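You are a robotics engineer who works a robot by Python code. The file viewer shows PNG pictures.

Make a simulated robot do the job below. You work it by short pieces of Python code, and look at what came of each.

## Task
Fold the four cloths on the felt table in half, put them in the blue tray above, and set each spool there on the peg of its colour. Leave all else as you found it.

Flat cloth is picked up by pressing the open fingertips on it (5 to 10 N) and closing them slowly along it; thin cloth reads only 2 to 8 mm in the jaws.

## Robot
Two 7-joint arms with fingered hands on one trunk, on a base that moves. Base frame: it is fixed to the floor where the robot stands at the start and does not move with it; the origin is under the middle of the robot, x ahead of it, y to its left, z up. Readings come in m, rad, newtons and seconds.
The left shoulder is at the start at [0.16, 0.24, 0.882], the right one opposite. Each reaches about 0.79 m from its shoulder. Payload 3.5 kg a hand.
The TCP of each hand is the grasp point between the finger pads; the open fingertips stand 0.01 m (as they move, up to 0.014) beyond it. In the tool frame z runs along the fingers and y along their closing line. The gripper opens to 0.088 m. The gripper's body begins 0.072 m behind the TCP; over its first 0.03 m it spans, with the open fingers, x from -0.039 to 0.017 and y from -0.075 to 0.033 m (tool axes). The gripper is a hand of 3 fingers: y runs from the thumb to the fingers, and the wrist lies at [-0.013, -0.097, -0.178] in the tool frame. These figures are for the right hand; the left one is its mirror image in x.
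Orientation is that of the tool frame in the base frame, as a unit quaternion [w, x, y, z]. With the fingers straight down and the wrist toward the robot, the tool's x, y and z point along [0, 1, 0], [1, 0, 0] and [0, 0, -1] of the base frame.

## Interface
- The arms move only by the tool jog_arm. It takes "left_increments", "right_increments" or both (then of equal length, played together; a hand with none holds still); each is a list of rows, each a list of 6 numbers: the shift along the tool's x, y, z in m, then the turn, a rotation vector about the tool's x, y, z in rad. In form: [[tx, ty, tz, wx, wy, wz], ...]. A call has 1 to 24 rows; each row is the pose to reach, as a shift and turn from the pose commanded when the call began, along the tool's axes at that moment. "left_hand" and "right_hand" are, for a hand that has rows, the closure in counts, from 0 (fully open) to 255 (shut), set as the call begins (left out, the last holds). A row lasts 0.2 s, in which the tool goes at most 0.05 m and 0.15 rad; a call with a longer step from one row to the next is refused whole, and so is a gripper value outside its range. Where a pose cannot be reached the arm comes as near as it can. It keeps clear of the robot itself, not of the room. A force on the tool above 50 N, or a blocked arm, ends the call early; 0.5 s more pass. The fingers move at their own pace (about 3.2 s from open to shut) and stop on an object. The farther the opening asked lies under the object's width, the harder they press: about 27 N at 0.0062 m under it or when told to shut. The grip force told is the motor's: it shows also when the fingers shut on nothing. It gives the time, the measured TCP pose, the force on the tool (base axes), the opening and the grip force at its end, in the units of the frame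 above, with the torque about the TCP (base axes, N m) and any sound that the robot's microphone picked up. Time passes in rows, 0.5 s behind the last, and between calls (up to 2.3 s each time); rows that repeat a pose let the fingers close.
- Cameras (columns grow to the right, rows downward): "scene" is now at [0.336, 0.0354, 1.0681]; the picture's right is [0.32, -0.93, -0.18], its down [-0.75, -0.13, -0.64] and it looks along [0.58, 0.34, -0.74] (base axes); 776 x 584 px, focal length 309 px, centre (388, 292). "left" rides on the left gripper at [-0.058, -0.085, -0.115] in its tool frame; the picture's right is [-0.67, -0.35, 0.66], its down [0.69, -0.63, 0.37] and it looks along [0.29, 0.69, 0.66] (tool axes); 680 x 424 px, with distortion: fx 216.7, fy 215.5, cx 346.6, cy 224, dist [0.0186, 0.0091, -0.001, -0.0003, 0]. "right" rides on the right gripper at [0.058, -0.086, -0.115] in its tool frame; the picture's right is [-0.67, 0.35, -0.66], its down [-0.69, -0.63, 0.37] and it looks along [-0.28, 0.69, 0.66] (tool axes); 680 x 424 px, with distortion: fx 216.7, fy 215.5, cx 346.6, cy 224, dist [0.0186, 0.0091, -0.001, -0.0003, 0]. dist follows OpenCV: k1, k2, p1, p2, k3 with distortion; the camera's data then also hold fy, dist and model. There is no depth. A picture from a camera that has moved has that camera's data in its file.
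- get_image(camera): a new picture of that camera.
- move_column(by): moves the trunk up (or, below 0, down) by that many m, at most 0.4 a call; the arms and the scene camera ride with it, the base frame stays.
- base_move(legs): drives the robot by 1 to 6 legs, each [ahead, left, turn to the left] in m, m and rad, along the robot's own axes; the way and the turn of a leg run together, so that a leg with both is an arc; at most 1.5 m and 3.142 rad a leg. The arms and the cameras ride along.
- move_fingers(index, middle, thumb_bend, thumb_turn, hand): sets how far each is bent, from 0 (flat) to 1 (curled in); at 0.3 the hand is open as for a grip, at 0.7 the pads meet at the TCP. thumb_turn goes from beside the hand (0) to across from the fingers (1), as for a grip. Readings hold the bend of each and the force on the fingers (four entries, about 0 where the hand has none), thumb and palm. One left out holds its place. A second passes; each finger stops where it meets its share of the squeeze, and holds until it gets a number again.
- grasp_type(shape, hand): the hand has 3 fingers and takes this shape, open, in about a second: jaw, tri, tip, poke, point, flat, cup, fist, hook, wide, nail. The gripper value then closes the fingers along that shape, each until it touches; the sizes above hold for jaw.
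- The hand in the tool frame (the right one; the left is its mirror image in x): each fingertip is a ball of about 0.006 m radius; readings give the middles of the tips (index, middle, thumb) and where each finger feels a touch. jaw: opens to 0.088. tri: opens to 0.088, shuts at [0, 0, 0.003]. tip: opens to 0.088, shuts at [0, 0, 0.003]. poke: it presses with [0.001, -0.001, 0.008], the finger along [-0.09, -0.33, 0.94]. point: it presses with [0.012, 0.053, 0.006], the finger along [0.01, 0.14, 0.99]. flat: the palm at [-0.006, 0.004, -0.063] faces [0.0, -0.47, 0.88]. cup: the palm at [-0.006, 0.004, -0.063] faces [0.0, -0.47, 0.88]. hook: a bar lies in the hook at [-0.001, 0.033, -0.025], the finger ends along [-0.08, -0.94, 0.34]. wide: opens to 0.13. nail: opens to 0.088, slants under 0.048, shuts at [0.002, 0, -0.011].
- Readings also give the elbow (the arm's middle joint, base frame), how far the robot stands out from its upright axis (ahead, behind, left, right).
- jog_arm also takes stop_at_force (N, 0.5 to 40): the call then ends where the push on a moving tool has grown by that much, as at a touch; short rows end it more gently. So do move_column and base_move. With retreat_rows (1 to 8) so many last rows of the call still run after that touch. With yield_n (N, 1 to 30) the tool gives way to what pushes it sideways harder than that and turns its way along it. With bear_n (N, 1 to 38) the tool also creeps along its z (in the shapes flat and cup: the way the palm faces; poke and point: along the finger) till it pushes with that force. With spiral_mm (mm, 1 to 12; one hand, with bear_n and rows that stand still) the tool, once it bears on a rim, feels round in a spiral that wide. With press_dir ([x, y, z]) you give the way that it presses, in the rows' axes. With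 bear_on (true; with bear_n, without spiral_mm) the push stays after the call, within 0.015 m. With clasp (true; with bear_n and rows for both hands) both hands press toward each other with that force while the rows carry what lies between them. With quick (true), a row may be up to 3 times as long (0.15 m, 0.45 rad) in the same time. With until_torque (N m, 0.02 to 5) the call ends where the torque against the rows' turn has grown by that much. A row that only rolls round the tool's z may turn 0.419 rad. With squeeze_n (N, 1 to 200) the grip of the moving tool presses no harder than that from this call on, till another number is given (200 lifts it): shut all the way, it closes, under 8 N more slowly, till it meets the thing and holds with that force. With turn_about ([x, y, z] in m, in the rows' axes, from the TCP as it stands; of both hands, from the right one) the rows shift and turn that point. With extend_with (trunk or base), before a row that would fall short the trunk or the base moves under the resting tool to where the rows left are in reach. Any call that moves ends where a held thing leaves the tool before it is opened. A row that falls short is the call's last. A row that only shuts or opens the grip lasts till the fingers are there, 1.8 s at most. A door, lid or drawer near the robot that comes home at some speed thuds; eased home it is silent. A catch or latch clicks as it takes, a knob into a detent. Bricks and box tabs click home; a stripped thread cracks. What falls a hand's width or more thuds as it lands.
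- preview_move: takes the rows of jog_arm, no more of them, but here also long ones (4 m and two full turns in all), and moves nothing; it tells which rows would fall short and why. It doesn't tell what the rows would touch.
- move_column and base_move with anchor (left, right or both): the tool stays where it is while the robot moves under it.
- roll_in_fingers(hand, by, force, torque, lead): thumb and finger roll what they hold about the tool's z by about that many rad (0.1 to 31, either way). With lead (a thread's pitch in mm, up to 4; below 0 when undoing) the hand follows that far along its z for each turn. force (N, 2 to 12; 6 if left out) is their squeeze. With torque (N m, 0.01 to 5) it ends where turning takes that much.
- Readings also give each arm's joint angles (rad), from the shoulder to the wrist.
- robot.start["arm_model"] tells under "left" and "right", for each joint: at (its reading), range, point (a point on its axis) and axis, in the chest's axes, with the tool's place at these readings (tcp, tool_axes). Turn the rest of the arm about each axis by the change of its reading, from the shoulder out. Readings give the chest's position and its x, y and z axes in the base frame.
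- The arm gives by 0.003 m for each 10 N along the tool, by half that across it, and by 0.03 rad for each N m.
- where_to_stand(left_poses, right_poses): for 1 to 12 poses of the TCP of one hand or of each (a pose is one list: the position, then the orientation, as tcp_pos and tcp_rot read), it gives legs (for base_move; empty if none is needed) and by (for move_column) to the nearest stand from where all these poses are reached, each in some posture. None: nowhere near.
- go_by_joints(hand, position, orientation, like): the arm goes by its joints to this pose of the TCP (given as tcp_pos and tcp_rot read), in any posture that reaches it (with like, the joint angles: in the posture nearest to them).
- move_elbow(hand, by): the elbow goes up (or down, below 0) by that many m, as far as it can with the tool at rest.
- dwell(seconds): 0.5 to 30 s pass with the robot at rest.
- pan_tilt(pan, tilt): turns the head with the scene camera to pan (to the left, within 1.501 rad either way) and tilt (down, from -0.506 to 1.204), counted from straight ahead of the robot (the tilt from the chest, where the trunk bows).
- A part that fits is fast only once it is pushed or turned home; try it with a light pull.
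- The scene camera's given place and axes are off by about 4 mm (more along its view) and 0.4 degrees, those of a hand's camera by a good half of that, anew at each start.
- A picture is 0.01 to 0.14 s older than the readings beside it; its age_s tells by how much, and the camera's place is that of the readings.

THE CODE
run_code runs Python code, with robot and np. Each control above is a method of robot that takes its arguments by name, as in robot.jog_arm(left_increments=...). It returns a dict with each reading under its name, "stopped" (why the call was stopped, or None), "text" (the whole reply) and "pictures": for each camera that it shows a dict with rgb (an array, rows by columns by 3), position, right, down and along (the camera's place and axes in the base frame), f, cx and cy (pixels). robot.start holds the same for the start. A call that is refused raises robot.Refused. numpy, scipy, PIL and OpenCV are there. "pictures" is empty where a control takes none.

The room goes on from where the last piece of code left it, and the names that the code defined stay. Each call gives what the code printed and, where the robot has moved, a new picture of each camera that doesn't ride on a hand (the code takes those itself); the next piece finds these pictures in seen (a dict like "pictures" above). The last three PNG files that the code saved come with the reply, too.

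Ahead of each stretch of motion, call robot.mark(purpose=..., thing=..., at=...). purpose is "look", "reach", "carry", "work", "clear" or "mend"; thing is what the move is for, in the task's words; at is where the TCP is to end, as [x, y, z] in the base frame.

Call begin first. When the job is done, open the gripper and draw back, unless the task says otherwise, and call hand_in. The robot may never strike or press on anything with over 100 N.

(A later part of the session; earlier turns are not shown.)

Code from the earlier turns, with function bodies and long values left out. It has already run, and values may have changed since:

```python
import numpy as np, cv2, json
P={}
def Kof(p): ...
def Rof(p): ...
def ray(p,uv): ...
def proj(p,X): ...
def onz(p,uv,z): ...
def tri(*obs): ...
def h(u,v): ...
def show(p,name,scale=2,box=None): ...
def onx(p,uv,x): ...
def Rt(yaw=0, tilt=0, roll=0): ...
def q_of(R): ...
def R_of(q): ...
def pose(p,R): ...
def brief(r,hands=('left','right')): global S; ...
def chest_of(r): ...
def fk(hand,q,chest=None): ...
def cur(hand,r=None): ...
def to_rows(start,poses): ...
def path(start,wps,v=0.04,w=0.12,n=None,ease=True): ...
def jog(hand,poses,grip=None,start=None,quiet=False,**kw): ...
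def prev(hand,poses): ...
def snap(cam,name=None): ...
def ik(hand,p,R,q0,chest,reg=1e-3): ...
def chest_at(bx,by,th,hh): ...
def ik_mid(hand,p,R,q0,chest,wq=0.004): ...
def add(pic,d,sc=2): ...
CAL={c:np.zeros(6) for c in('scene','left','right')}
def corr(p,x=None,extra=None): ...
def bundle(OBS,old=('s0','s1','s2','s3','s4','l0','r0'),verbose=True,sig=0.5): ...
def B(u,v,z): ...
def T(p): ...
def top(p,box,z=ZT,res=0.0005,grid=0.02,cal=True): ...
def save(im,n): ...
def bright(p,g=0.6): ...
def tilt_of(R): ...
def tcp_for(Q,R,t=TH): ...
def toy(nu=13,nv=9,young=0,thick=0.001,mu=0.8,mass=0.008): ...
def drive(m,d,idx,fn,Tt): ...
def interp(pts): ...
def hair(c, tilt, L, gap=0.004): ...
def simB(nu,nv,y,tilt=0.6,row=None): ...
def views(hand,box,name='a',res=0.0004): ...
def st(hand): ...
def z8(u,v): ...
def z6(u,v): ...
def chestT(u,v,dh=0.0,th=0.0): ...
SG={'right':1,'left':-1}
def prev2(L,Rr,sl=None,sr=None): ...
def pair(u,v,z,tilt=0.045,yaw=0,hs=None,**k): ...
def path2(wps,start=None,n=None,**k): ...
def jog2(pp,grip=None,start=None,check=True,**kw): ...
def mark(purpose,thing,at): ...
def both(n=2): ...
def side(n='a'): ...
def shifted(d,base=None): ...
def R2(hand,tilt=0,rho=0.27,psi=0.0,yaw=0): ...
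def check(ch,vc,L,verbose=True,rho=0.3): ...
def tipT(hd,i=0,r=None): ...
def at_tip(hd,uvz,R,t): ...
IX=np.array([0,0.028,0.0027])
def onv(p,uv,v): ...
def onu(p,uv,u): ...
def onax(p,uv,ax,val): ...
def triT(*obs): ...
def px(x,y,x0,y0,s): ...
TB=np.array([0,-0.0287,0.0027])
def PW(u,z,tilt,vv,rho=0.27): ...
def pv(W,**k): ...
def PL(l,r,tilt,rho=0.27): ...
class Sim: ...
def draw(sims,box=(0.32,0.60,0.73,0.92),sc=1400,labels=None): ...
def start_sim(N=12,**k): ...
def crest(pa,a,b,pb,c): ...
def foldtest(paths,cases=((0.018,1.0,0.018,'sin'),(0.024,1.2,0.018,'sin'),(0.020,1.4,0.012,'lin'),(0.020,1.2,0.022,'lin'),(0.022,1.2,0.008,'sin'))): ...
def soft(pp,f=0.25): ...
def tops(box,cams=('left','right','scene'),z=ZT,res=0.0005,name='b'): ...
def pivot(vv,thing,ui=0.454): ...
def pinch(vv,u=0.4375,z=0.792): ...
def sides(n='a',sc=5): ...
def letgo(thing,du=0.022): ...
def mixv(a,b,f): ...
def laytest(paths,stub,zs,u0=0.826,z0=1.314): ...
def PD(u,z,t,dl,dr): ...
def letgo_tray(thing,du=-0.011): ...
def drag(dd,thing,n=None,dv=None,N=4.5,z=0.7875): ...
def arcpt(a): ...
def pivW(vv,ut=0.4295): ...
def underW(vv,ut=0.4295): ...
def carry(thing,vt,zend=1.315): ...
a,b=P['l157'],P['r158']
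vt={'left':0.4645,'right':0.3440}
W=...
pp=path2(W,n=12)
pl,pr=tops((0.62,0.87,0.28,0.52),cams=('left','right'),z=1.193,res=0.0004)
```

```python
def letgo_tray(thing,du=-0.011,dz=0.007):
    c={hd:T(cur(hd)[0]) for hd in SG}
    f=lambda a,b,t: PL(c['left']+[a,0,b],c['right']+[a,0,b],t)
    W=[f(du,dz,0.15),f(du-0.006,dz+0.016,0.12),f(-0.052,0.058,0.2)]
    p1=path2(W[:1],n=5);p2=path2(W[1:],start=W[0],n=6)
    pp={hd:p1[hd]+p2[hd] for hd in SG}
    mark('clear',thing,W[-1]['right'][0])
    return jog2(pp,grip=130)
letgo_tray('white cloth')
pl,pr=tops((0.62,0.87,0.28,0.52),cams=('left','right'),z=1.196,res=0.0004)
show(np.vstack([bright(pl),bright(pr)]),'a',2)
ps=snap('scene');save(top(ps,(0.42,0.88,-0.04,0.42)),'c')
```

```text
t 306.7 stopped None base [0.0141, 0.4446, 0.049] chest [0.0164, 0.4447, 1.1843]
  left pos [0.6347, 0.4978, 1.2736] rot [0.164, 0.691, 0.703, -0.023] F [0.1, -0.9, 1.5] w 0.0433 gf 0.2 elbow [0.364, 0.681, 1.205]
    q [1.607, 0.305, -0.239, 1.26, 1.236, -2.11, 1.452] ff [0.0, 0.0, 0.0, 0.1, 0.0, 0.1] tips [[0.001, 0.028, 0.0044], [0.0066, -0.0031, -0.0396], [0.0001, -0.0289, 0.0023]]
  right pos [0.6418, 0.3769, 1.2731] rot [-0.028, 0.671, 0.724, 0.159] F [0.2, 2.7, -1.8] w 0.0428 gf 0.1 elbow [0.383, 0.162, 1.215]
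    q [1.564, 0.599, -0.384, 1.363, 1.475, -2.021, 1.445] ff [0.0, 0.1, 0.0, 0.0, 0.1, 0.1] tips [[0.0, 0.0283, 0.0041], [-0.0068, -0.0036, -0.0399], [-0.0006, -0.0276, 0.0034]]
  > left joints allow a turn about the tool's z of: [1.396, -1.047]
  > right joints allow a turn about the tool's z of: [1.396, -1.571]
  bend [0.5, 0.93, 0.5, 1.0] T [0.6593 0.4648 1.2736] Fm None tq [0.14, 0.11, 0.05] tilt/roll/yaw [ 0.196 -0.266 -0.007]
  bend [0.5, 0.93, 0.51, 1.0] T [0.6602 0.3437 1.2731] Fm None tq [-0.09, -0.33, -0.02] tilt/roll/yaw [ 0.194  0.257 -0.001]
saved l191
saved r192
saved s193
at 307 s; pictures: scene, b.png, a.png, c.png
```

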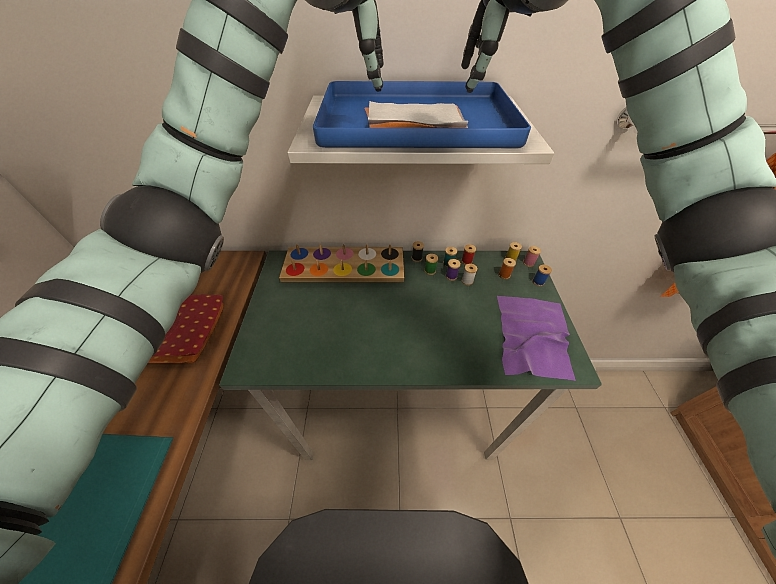

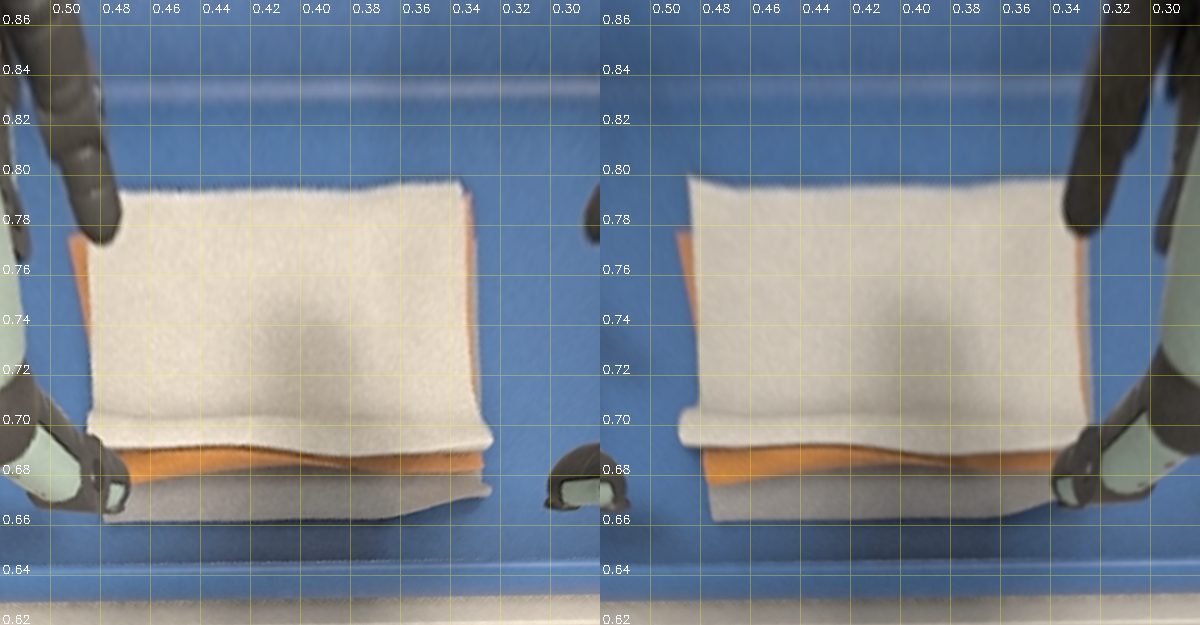

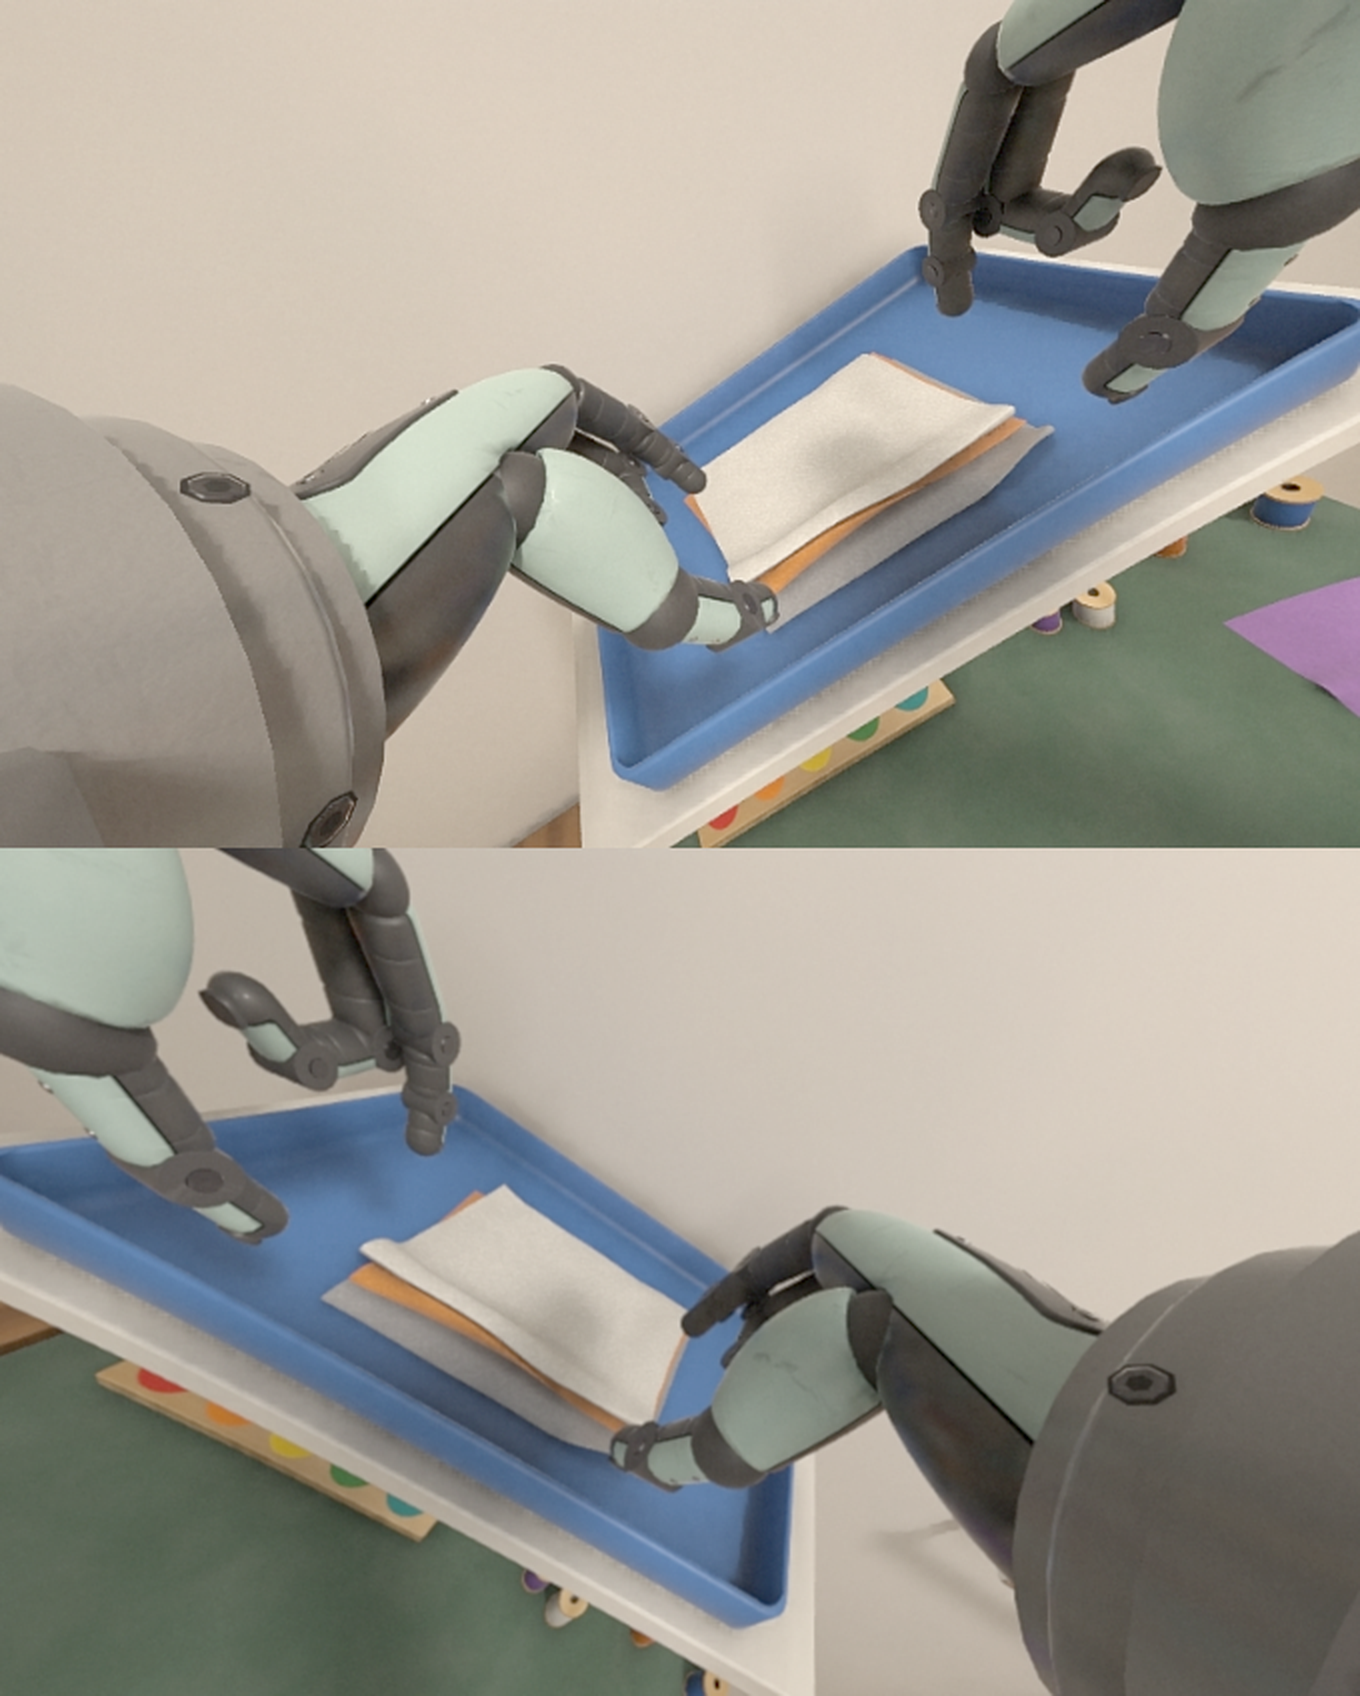

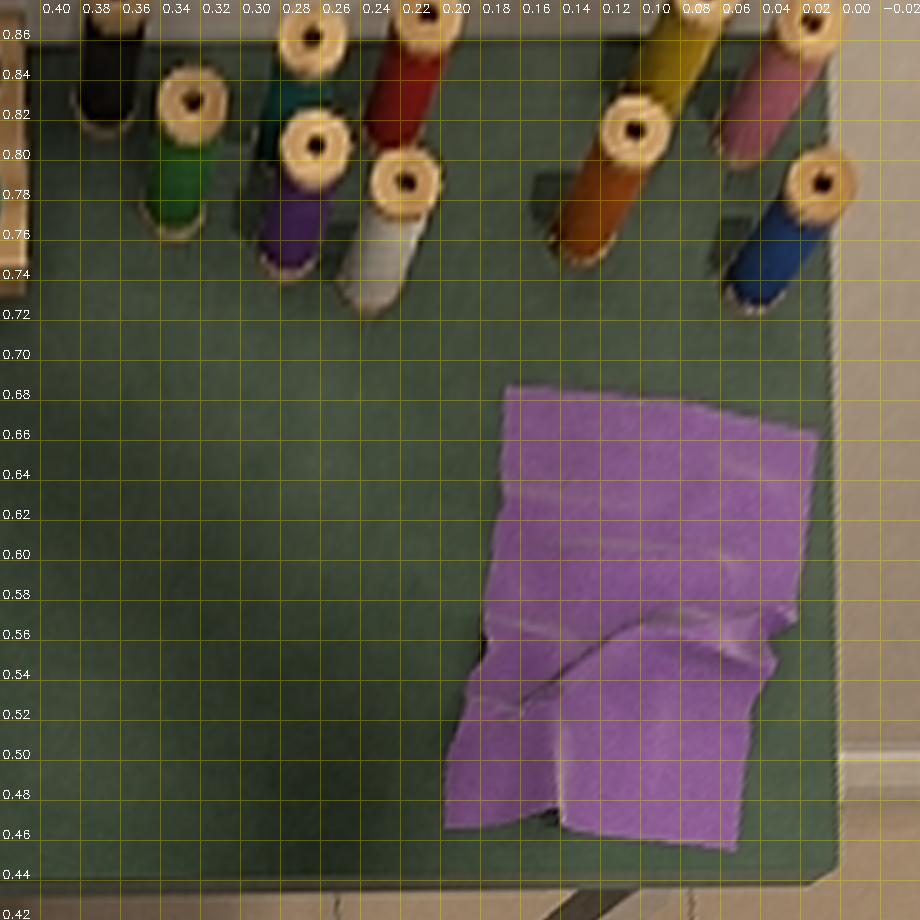

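```python
p=P['s95']
for uv in [(645,410),(720,490),(770,560),(700,368),(770,325)]: print(uv,onax(p,uv,2,0.0))
print([k for k in P if k.startswith('s')][:12])
p0=robot.start['pictures']['scene']; show(p0,'a',1.3)
show(P['s95'],'b',1.3)
```

```text
(645, 410) [ 0.6732 -0.8273  0.    ]
(720, 490) [ 0.3678 -0.9521  0.    ]
(770, 560) [ 0.1642 -0.9813  0.    ]
(700, 368) [ 0.884  -1.2122  0.    ]
(770, 325) [ 1.1489 -1.7702  0.    ]
['s0', 's1', 's2', 's3', 's4', 's5', 's11', 's14', 's18', 's20', 's22', 's24']
at 307 s; pictures: a.png, b.png
```

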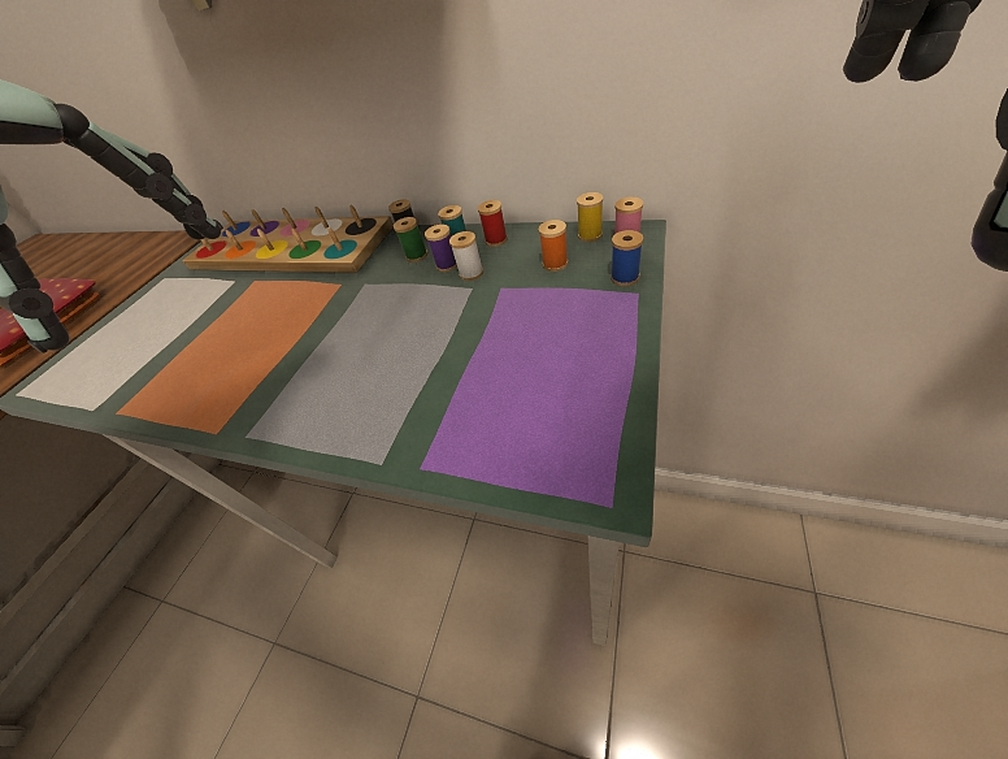

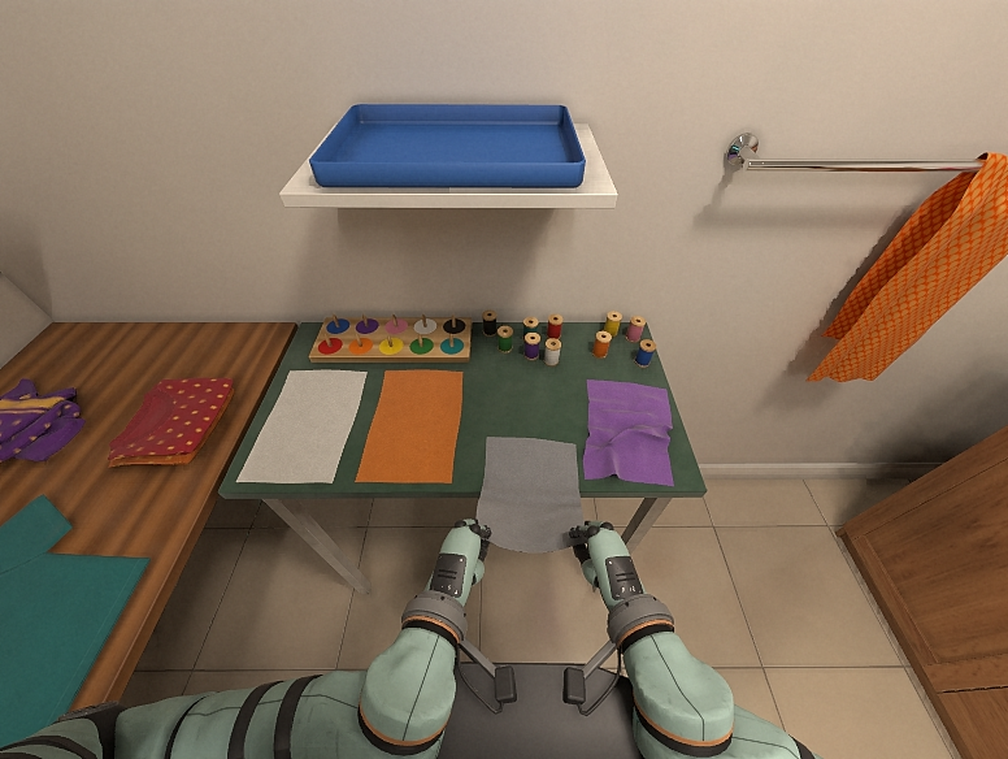

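```python
w1={'left':at_tip('left',(0.507,0.181,0.794),R2('left',-0.1),IX),'right':at_tip('right',(0.496,0.064,0.794),R2('right',-0.1),IX)}
mark('reach','purple cloth',w1['right'][0])
r=brief(robot.base_move(legs=[[-0.012,-0.268,0]]))
print(T([*r['robot x, y, heading'][:2],0]))
v0={hd:T(cur(hd)[0])[1] for hd in SG};v1={'left':0.181,'right':0.063}
W=[PW(0.565,1.255,0.25,mixv(v0,v1,0.2)),PW(0.52,1.14,0.22,mixv(v0,v1,0.5)),PW(0.484,0.90,0.0,v1),w1]
pp=soft(path2(W,v=0.04))
r=jog2(pp)
for hd in SG: print(hd,tipT(hd,0),tipT(hd,2))
pl,pr,ps=tops((0.40,0.72,-0.02,0.24))
show(np.vstack([bright(pl),bright(pr)]),'a',2)
```

```text
t 309.2 stopped None base [0.015, 0.1672, 0.053] chest [0.0189, 0.1655, 1.1843]
  left pos [0.637, 0.2184, 1.2738] rot [0.163, 0.691, 0.703, -0.022] F [-0.7, -1.2, 0.4] w 0.0433 gf 0.1 elbow [0.366, 0.404, 1.205]
    q [1.609, 0.305, -0.239, 1.26, 1.236, -2.11, 1.452] ff [0.0, 0.0, 0.0, 0.0, 0.0, 0.0] tips [[0.001, 0.028, 0.0044], [0.0066, -0.0031, -0.0396], [0.0001, -0.0289, 0.0023]]
  right pos [0.6441, 0.0976, 1.2736] rot [-0.029, 0.671, 0.723, 0.16] F [0.3, 2.8, -1.3] w 0.0428 gf 0.1 elbow [0.385, -0.116, 1.216]
    q [1.564, 0.599, -0.384, 1.365, 1.475, -2.021, 1.445] ff [0.1, 0.0, 0.0, 0.0, 0.1, 0.0] tips [[0.0, 0.0283, 0.0041], [-0.0068, -0.0036, -0.0399], [-0.0006, -0.0276, 0.0034]]
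[0.0235 0.1662 0.    ]
t 313.5 stopped None base [0.015, 0.1674, 0.053] chest [0.0171, 0.1673, 1.1844]
  left pos [0.4698, 0.2063, 0.7991] rot [0.063, 0.676, 0.723, -0.128] F [0.2, -1.0, 1.8] w 0.0433 gf 0.1 elbow [0.22, 0.495, 0.946]
    q [0.63, 0.4, -0.85, 1.77, 0.737, -1.539, 1.641] ff [0.1, 0.0, 0.0, 0.1, 0.1, 0.0] tips [[0.001, 0.028, 0.0044], [0.0066, -0.0031, -0.0396], [0.0001, -0.0289, 0.0023]]
  right pos [0.465, 0.0869, 0.7989] rot [-0.132, 0.686, 0.713, 0.057] F [-0.2, 0.8, -0.7] w 0.0428 gf 0.0 elbow [0.216, -0.207, 0.953]
    q [0.485, 0.614, -0.73, 1.925, 0.808, -1.45, 1.499] ff [0.1, 0.1, 0.0, 0.0, 0.0, 0.1] tips [[0.0, 0.0283, 0.0041], [-0.0068, -0.0036, -0.0399], [-0.0006, -0.0276, 0.0034]]
  > left joints allow a turn about the tool's z of: [1.047, -1.047]
  > right joints allow a turn about the tool's z of: [1.222, -4.887]
  bend [0.5, 0.93, 0.5, 1.0] T [0.4797 0.1821 0.7991] Fm None tq [0.35, 0.18, 0.01] tilt/roll/yaw [-0.1   -0.267  0.003]
  bend [0.5, 0.93, 0.51, 1.0] T [0.4688 0.0631 0.7989] Fm None tq [0.05, -0.25, 0.18] tilt/roll/yaw [-0.1    0.27   0.001]
right [0.4966 0.0642 0.7921] [0.441  0.0634 0.7982]
left [0.5071 0.182  0.7918] [0.4507 0.1815 0.7998]
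saved l194
saved r195
saved s196
at 314 s; pictures: scene, b.png, a.png
```

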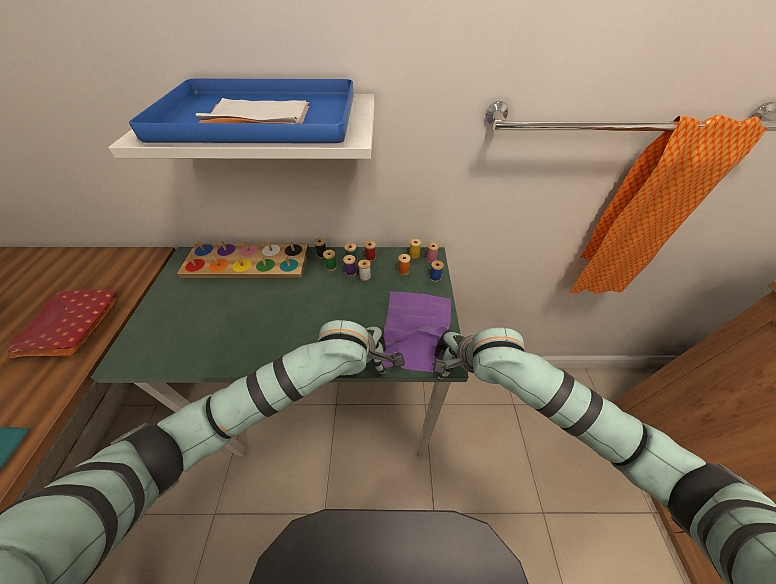

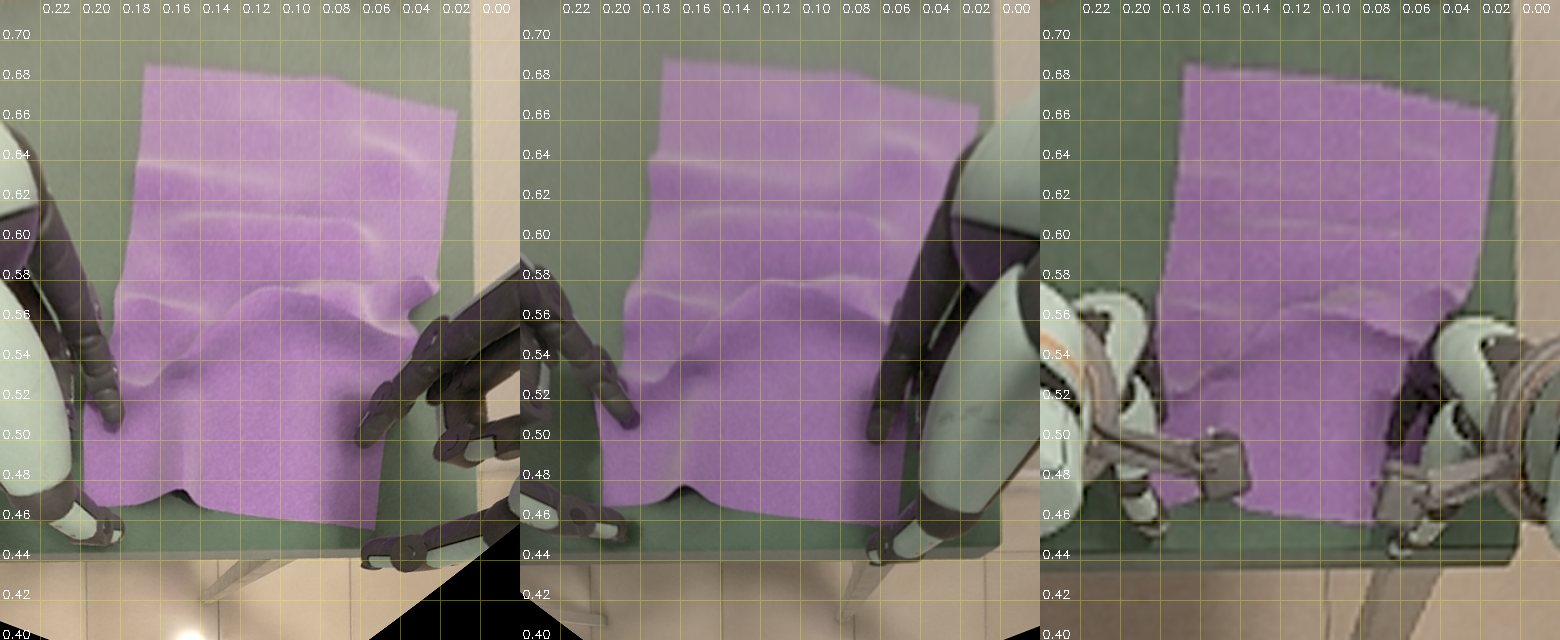

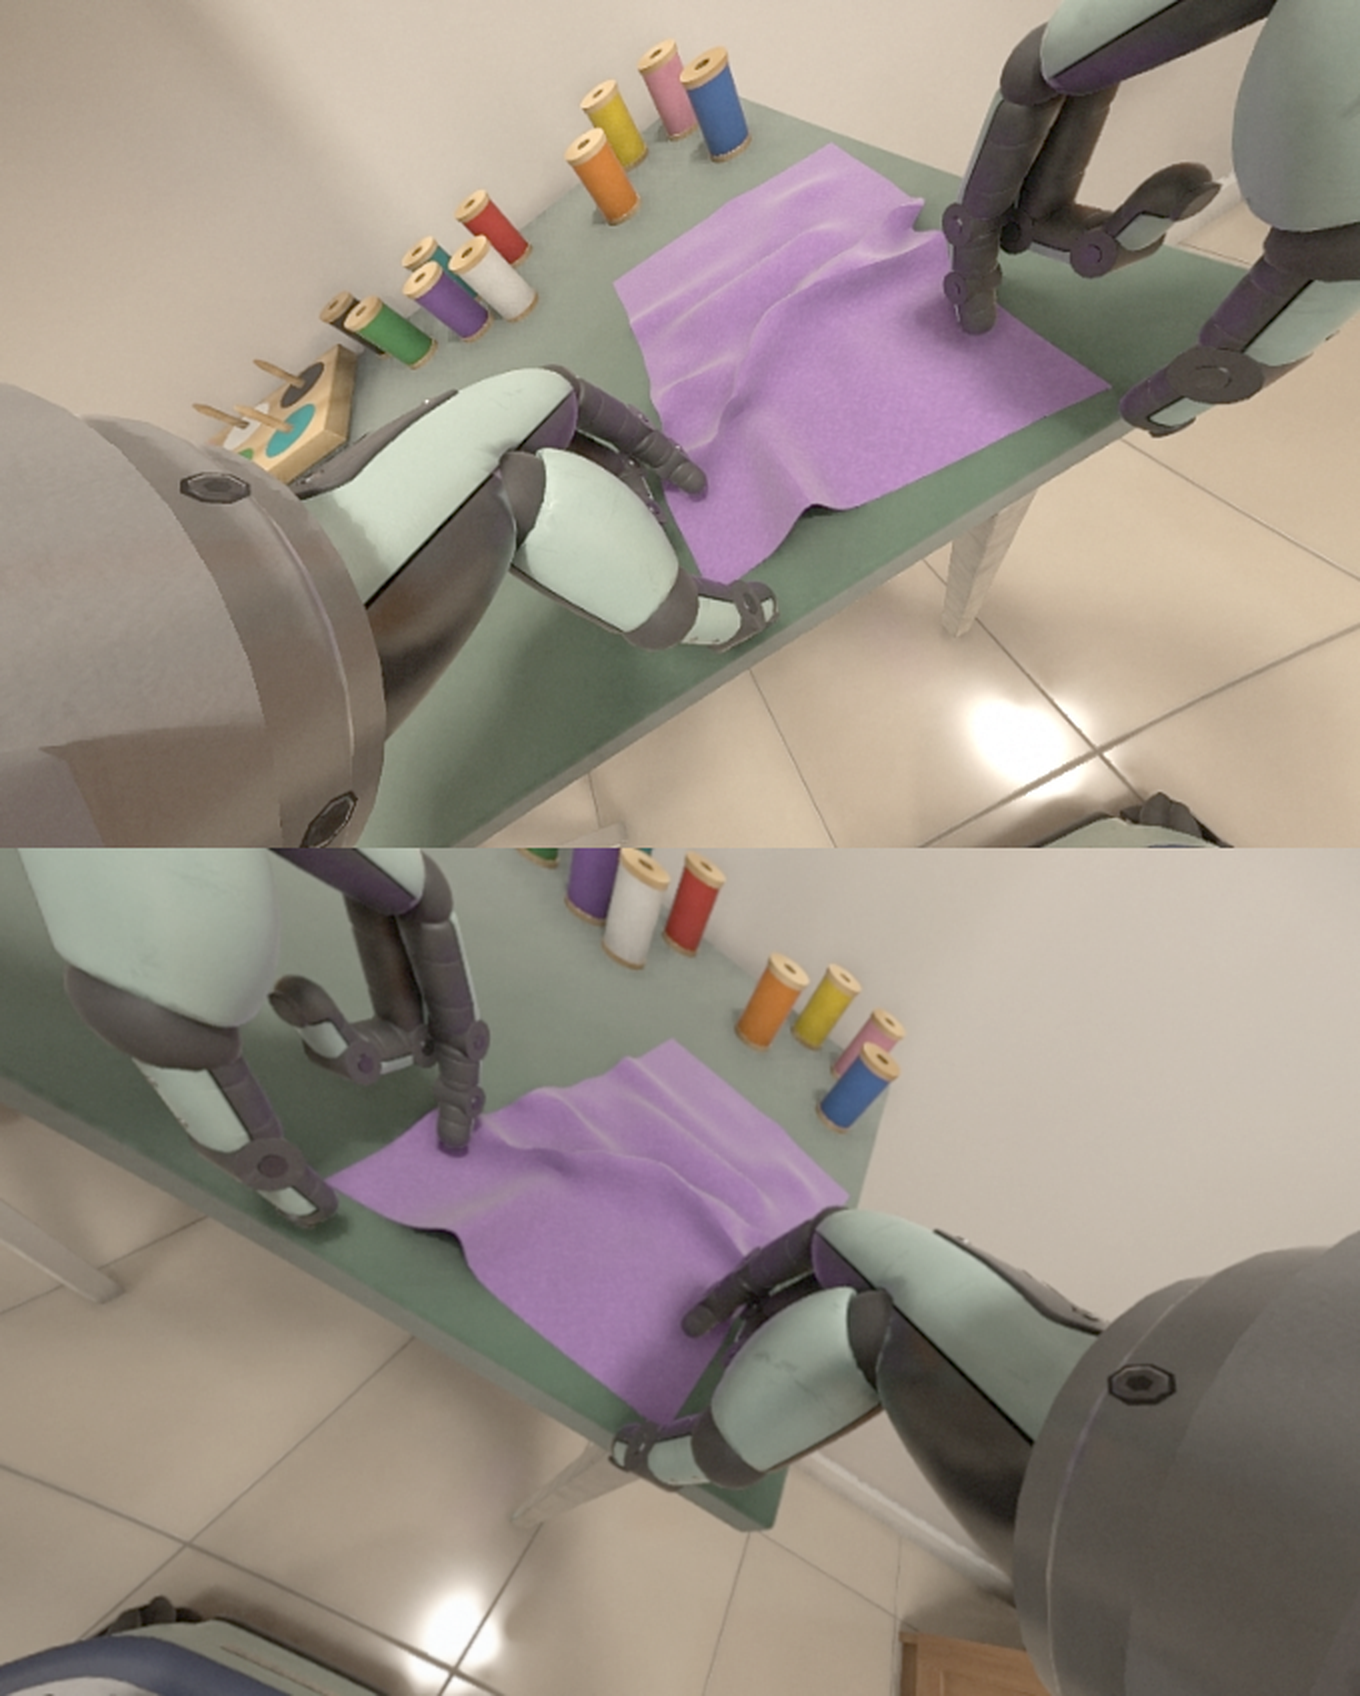

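```python
import time
print(CAL, IX, TB)
for hd in SG: print(hd, tipT(hd,0), tipT(hd,2))
ps=tops((0.42,0.72,-0.02,0.24),res=0.0006)
both()
```

```text
{'scene': array([-0.0038, -0.0025, -0.0015, -0.0033, -0.0009, -0.01  ]), 'left': array([-0.0005,  0.0006,  0.0001, -0.0006,  0.002 ,  0.0009]), 'right': array([-0.0003,  0.0014,  0.0009, -0.0029,  0.0024, -0.0008])} [0.     0.028  0.0027] [ 0.     -0.0287  0.0027]
right [0.4966 0.0642 0.7921] [0.441  0.0634 0.7982]
left [0.5071 0.182  0.7918] [0.4507 0.1815 0.7998]
saved l197
saved r198
saved s199
saved l200
saved r201
at 314 s; pictures: b.png, a.png
```

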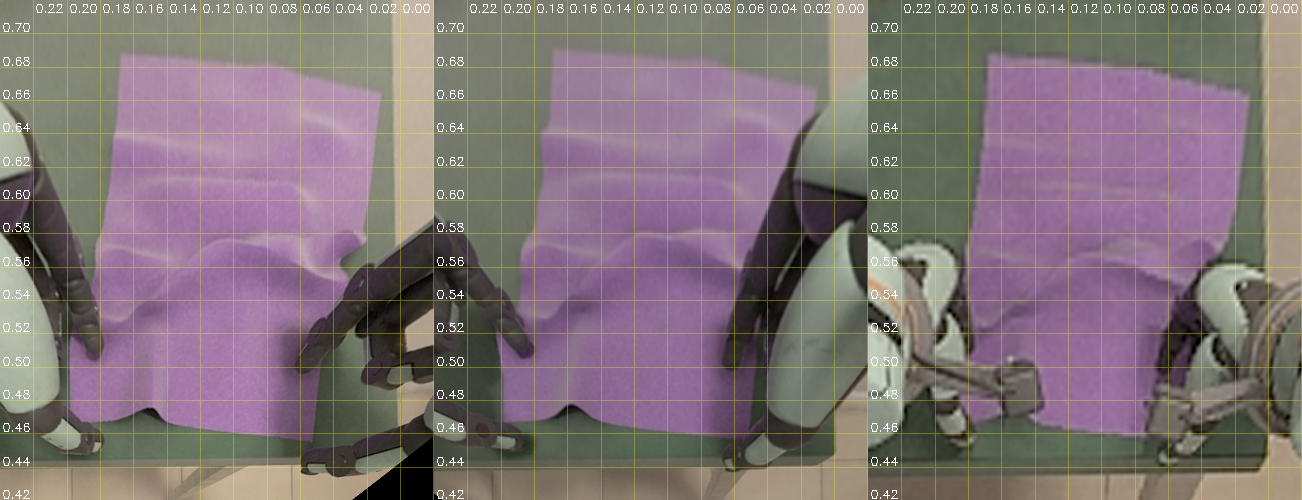

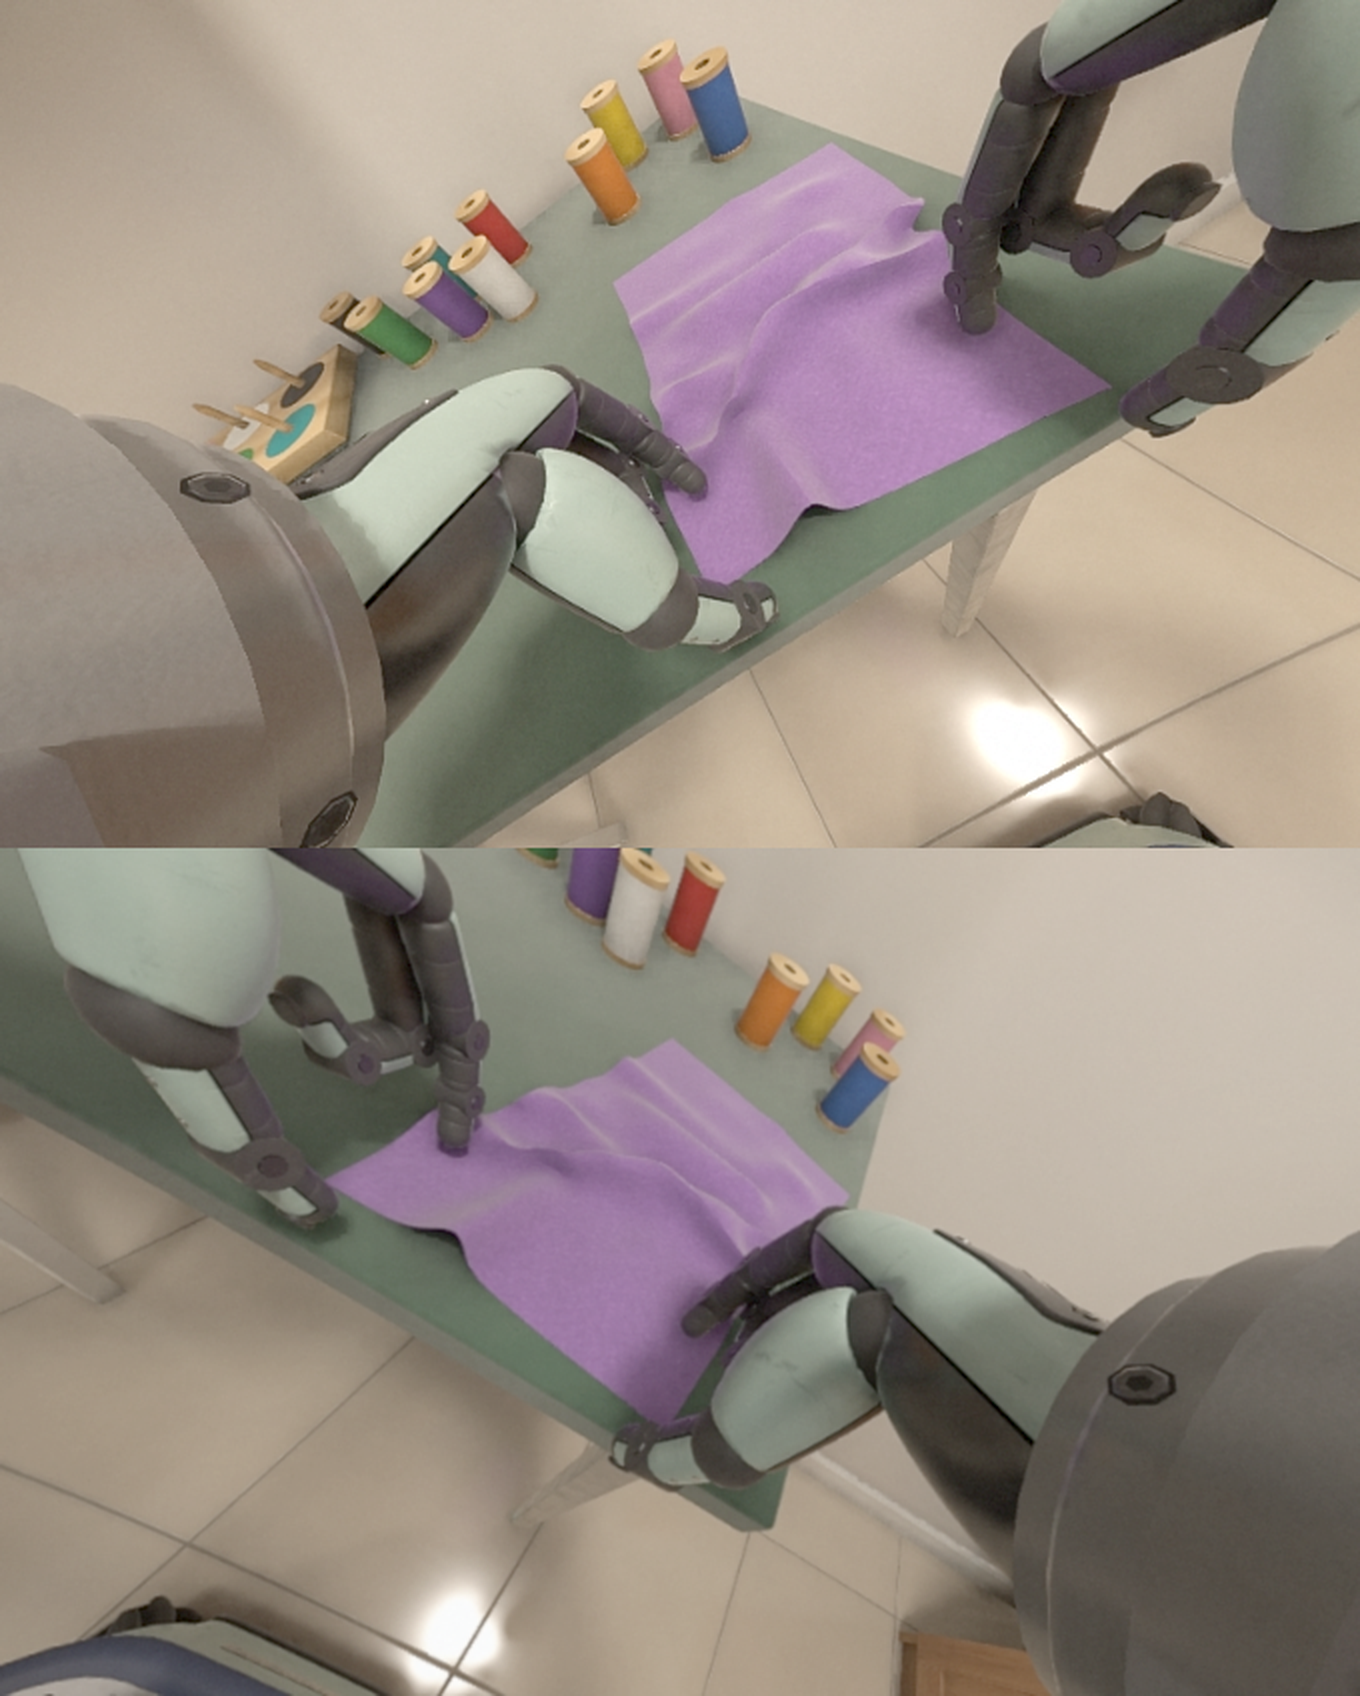

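```python
dd={'left':-0.052,'right':-0.041}; dv={'left':0.013,'right':0.0}
pp={}; n=9
for hd in SG:
    p,R=cur(hd); p=p+B(0,0,0.7862-tipT(hd,0)[2])
    rows=[(p+B(0,0,0.002),R),(p,R),(p,R)]
    for i in range(1,n+1):
        u=i/n; u=0.6*u+0.4*(0.5-0.5*np.cos(np.pi*u))
        rows.append((p+B(dd[hd]*u,dv[hd]*u,0),R))
    pp[hd]=rows
mark('work','purple cloth',pp['right'][-1][0])
r=jog2(pp)
for hd in SG: print(hd,tipT(hd,0),tipT(hd,2))
ps=tops((0.38,0.72,-0.02,0.24),res=0.0006)
both()
```

```text
t 316.5 stopped None base [0.015, 0.1674, 0.053] chest [0.0167, 0.1673, 1.1844]
  left pos [0.418, 0.2165, 0.7938] rot [0.064, 0.676, 0.723, -0.127] F [-0.8, 0.4, 0.7] w 0.0433 gf 0.1 elbow [0.184, 0.514, 0.932]
    q [0.51, 0.452, -0.883, 1.95, 0.682, -1.607, 1.714] ff [0.0, 0.0, 0.0, 0.1, 0.0, 0.1] tips [[0.001, 0.028, 0.0044], [0.0066, -0.0031, -0.0396], [0.0001, -0.0289, 0.0023]]
  right pos [0.4243, 0.0848, 0.7932] rot [-0.131, 0.686, 0.713, 0.058] F [1.0, 1.0, -0.8] w 0.0428 gf 0.1 elbow [0.187, -0.217, 0.944]
    q [0.384, 0.63, -0.745, 2.046, 0.744, -1.487, 1.552] ff [0.0, 0.0, 0.0, 0.0, 0.1, 0.0] tips [[0.0007, 0.0269, 0.0047], [-0.0068, -0.0036, -0.0399], [-0.0006, -0.0276, 0.0034]]
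  > left joints allow a turn about the tool's z of: [1.047, -0.873]
  > right joints allow a turn about the tool's z of: [1.047, -0.873]
  bend [0.5, 0.93, 0.5, 1.0] T [0.4285 0.1949 0.7938] Fm None tq [0.09, -0.12, -0.03] tilt/roll/yaw [-0.097 -0.267  0.003]
  bend [0.5, 0.93, 0.51, 1.0] T [0.4281 0.0631 0.7932] Fm None tq [0.18, -0.13, 0.12] tilt/roll/yaw [-0.097  0.27   0.001]
right [0.4544 0.065  0.7863] [0.4003 0.0634 0.7925]
left [0.4559 0.1948 0.7866] [0.3995 0.1943 0.7944]
saved l202
saved r203
saved s204
saved l205
saved r206
at 317 s; pictures: scene, b.png, a.png
```

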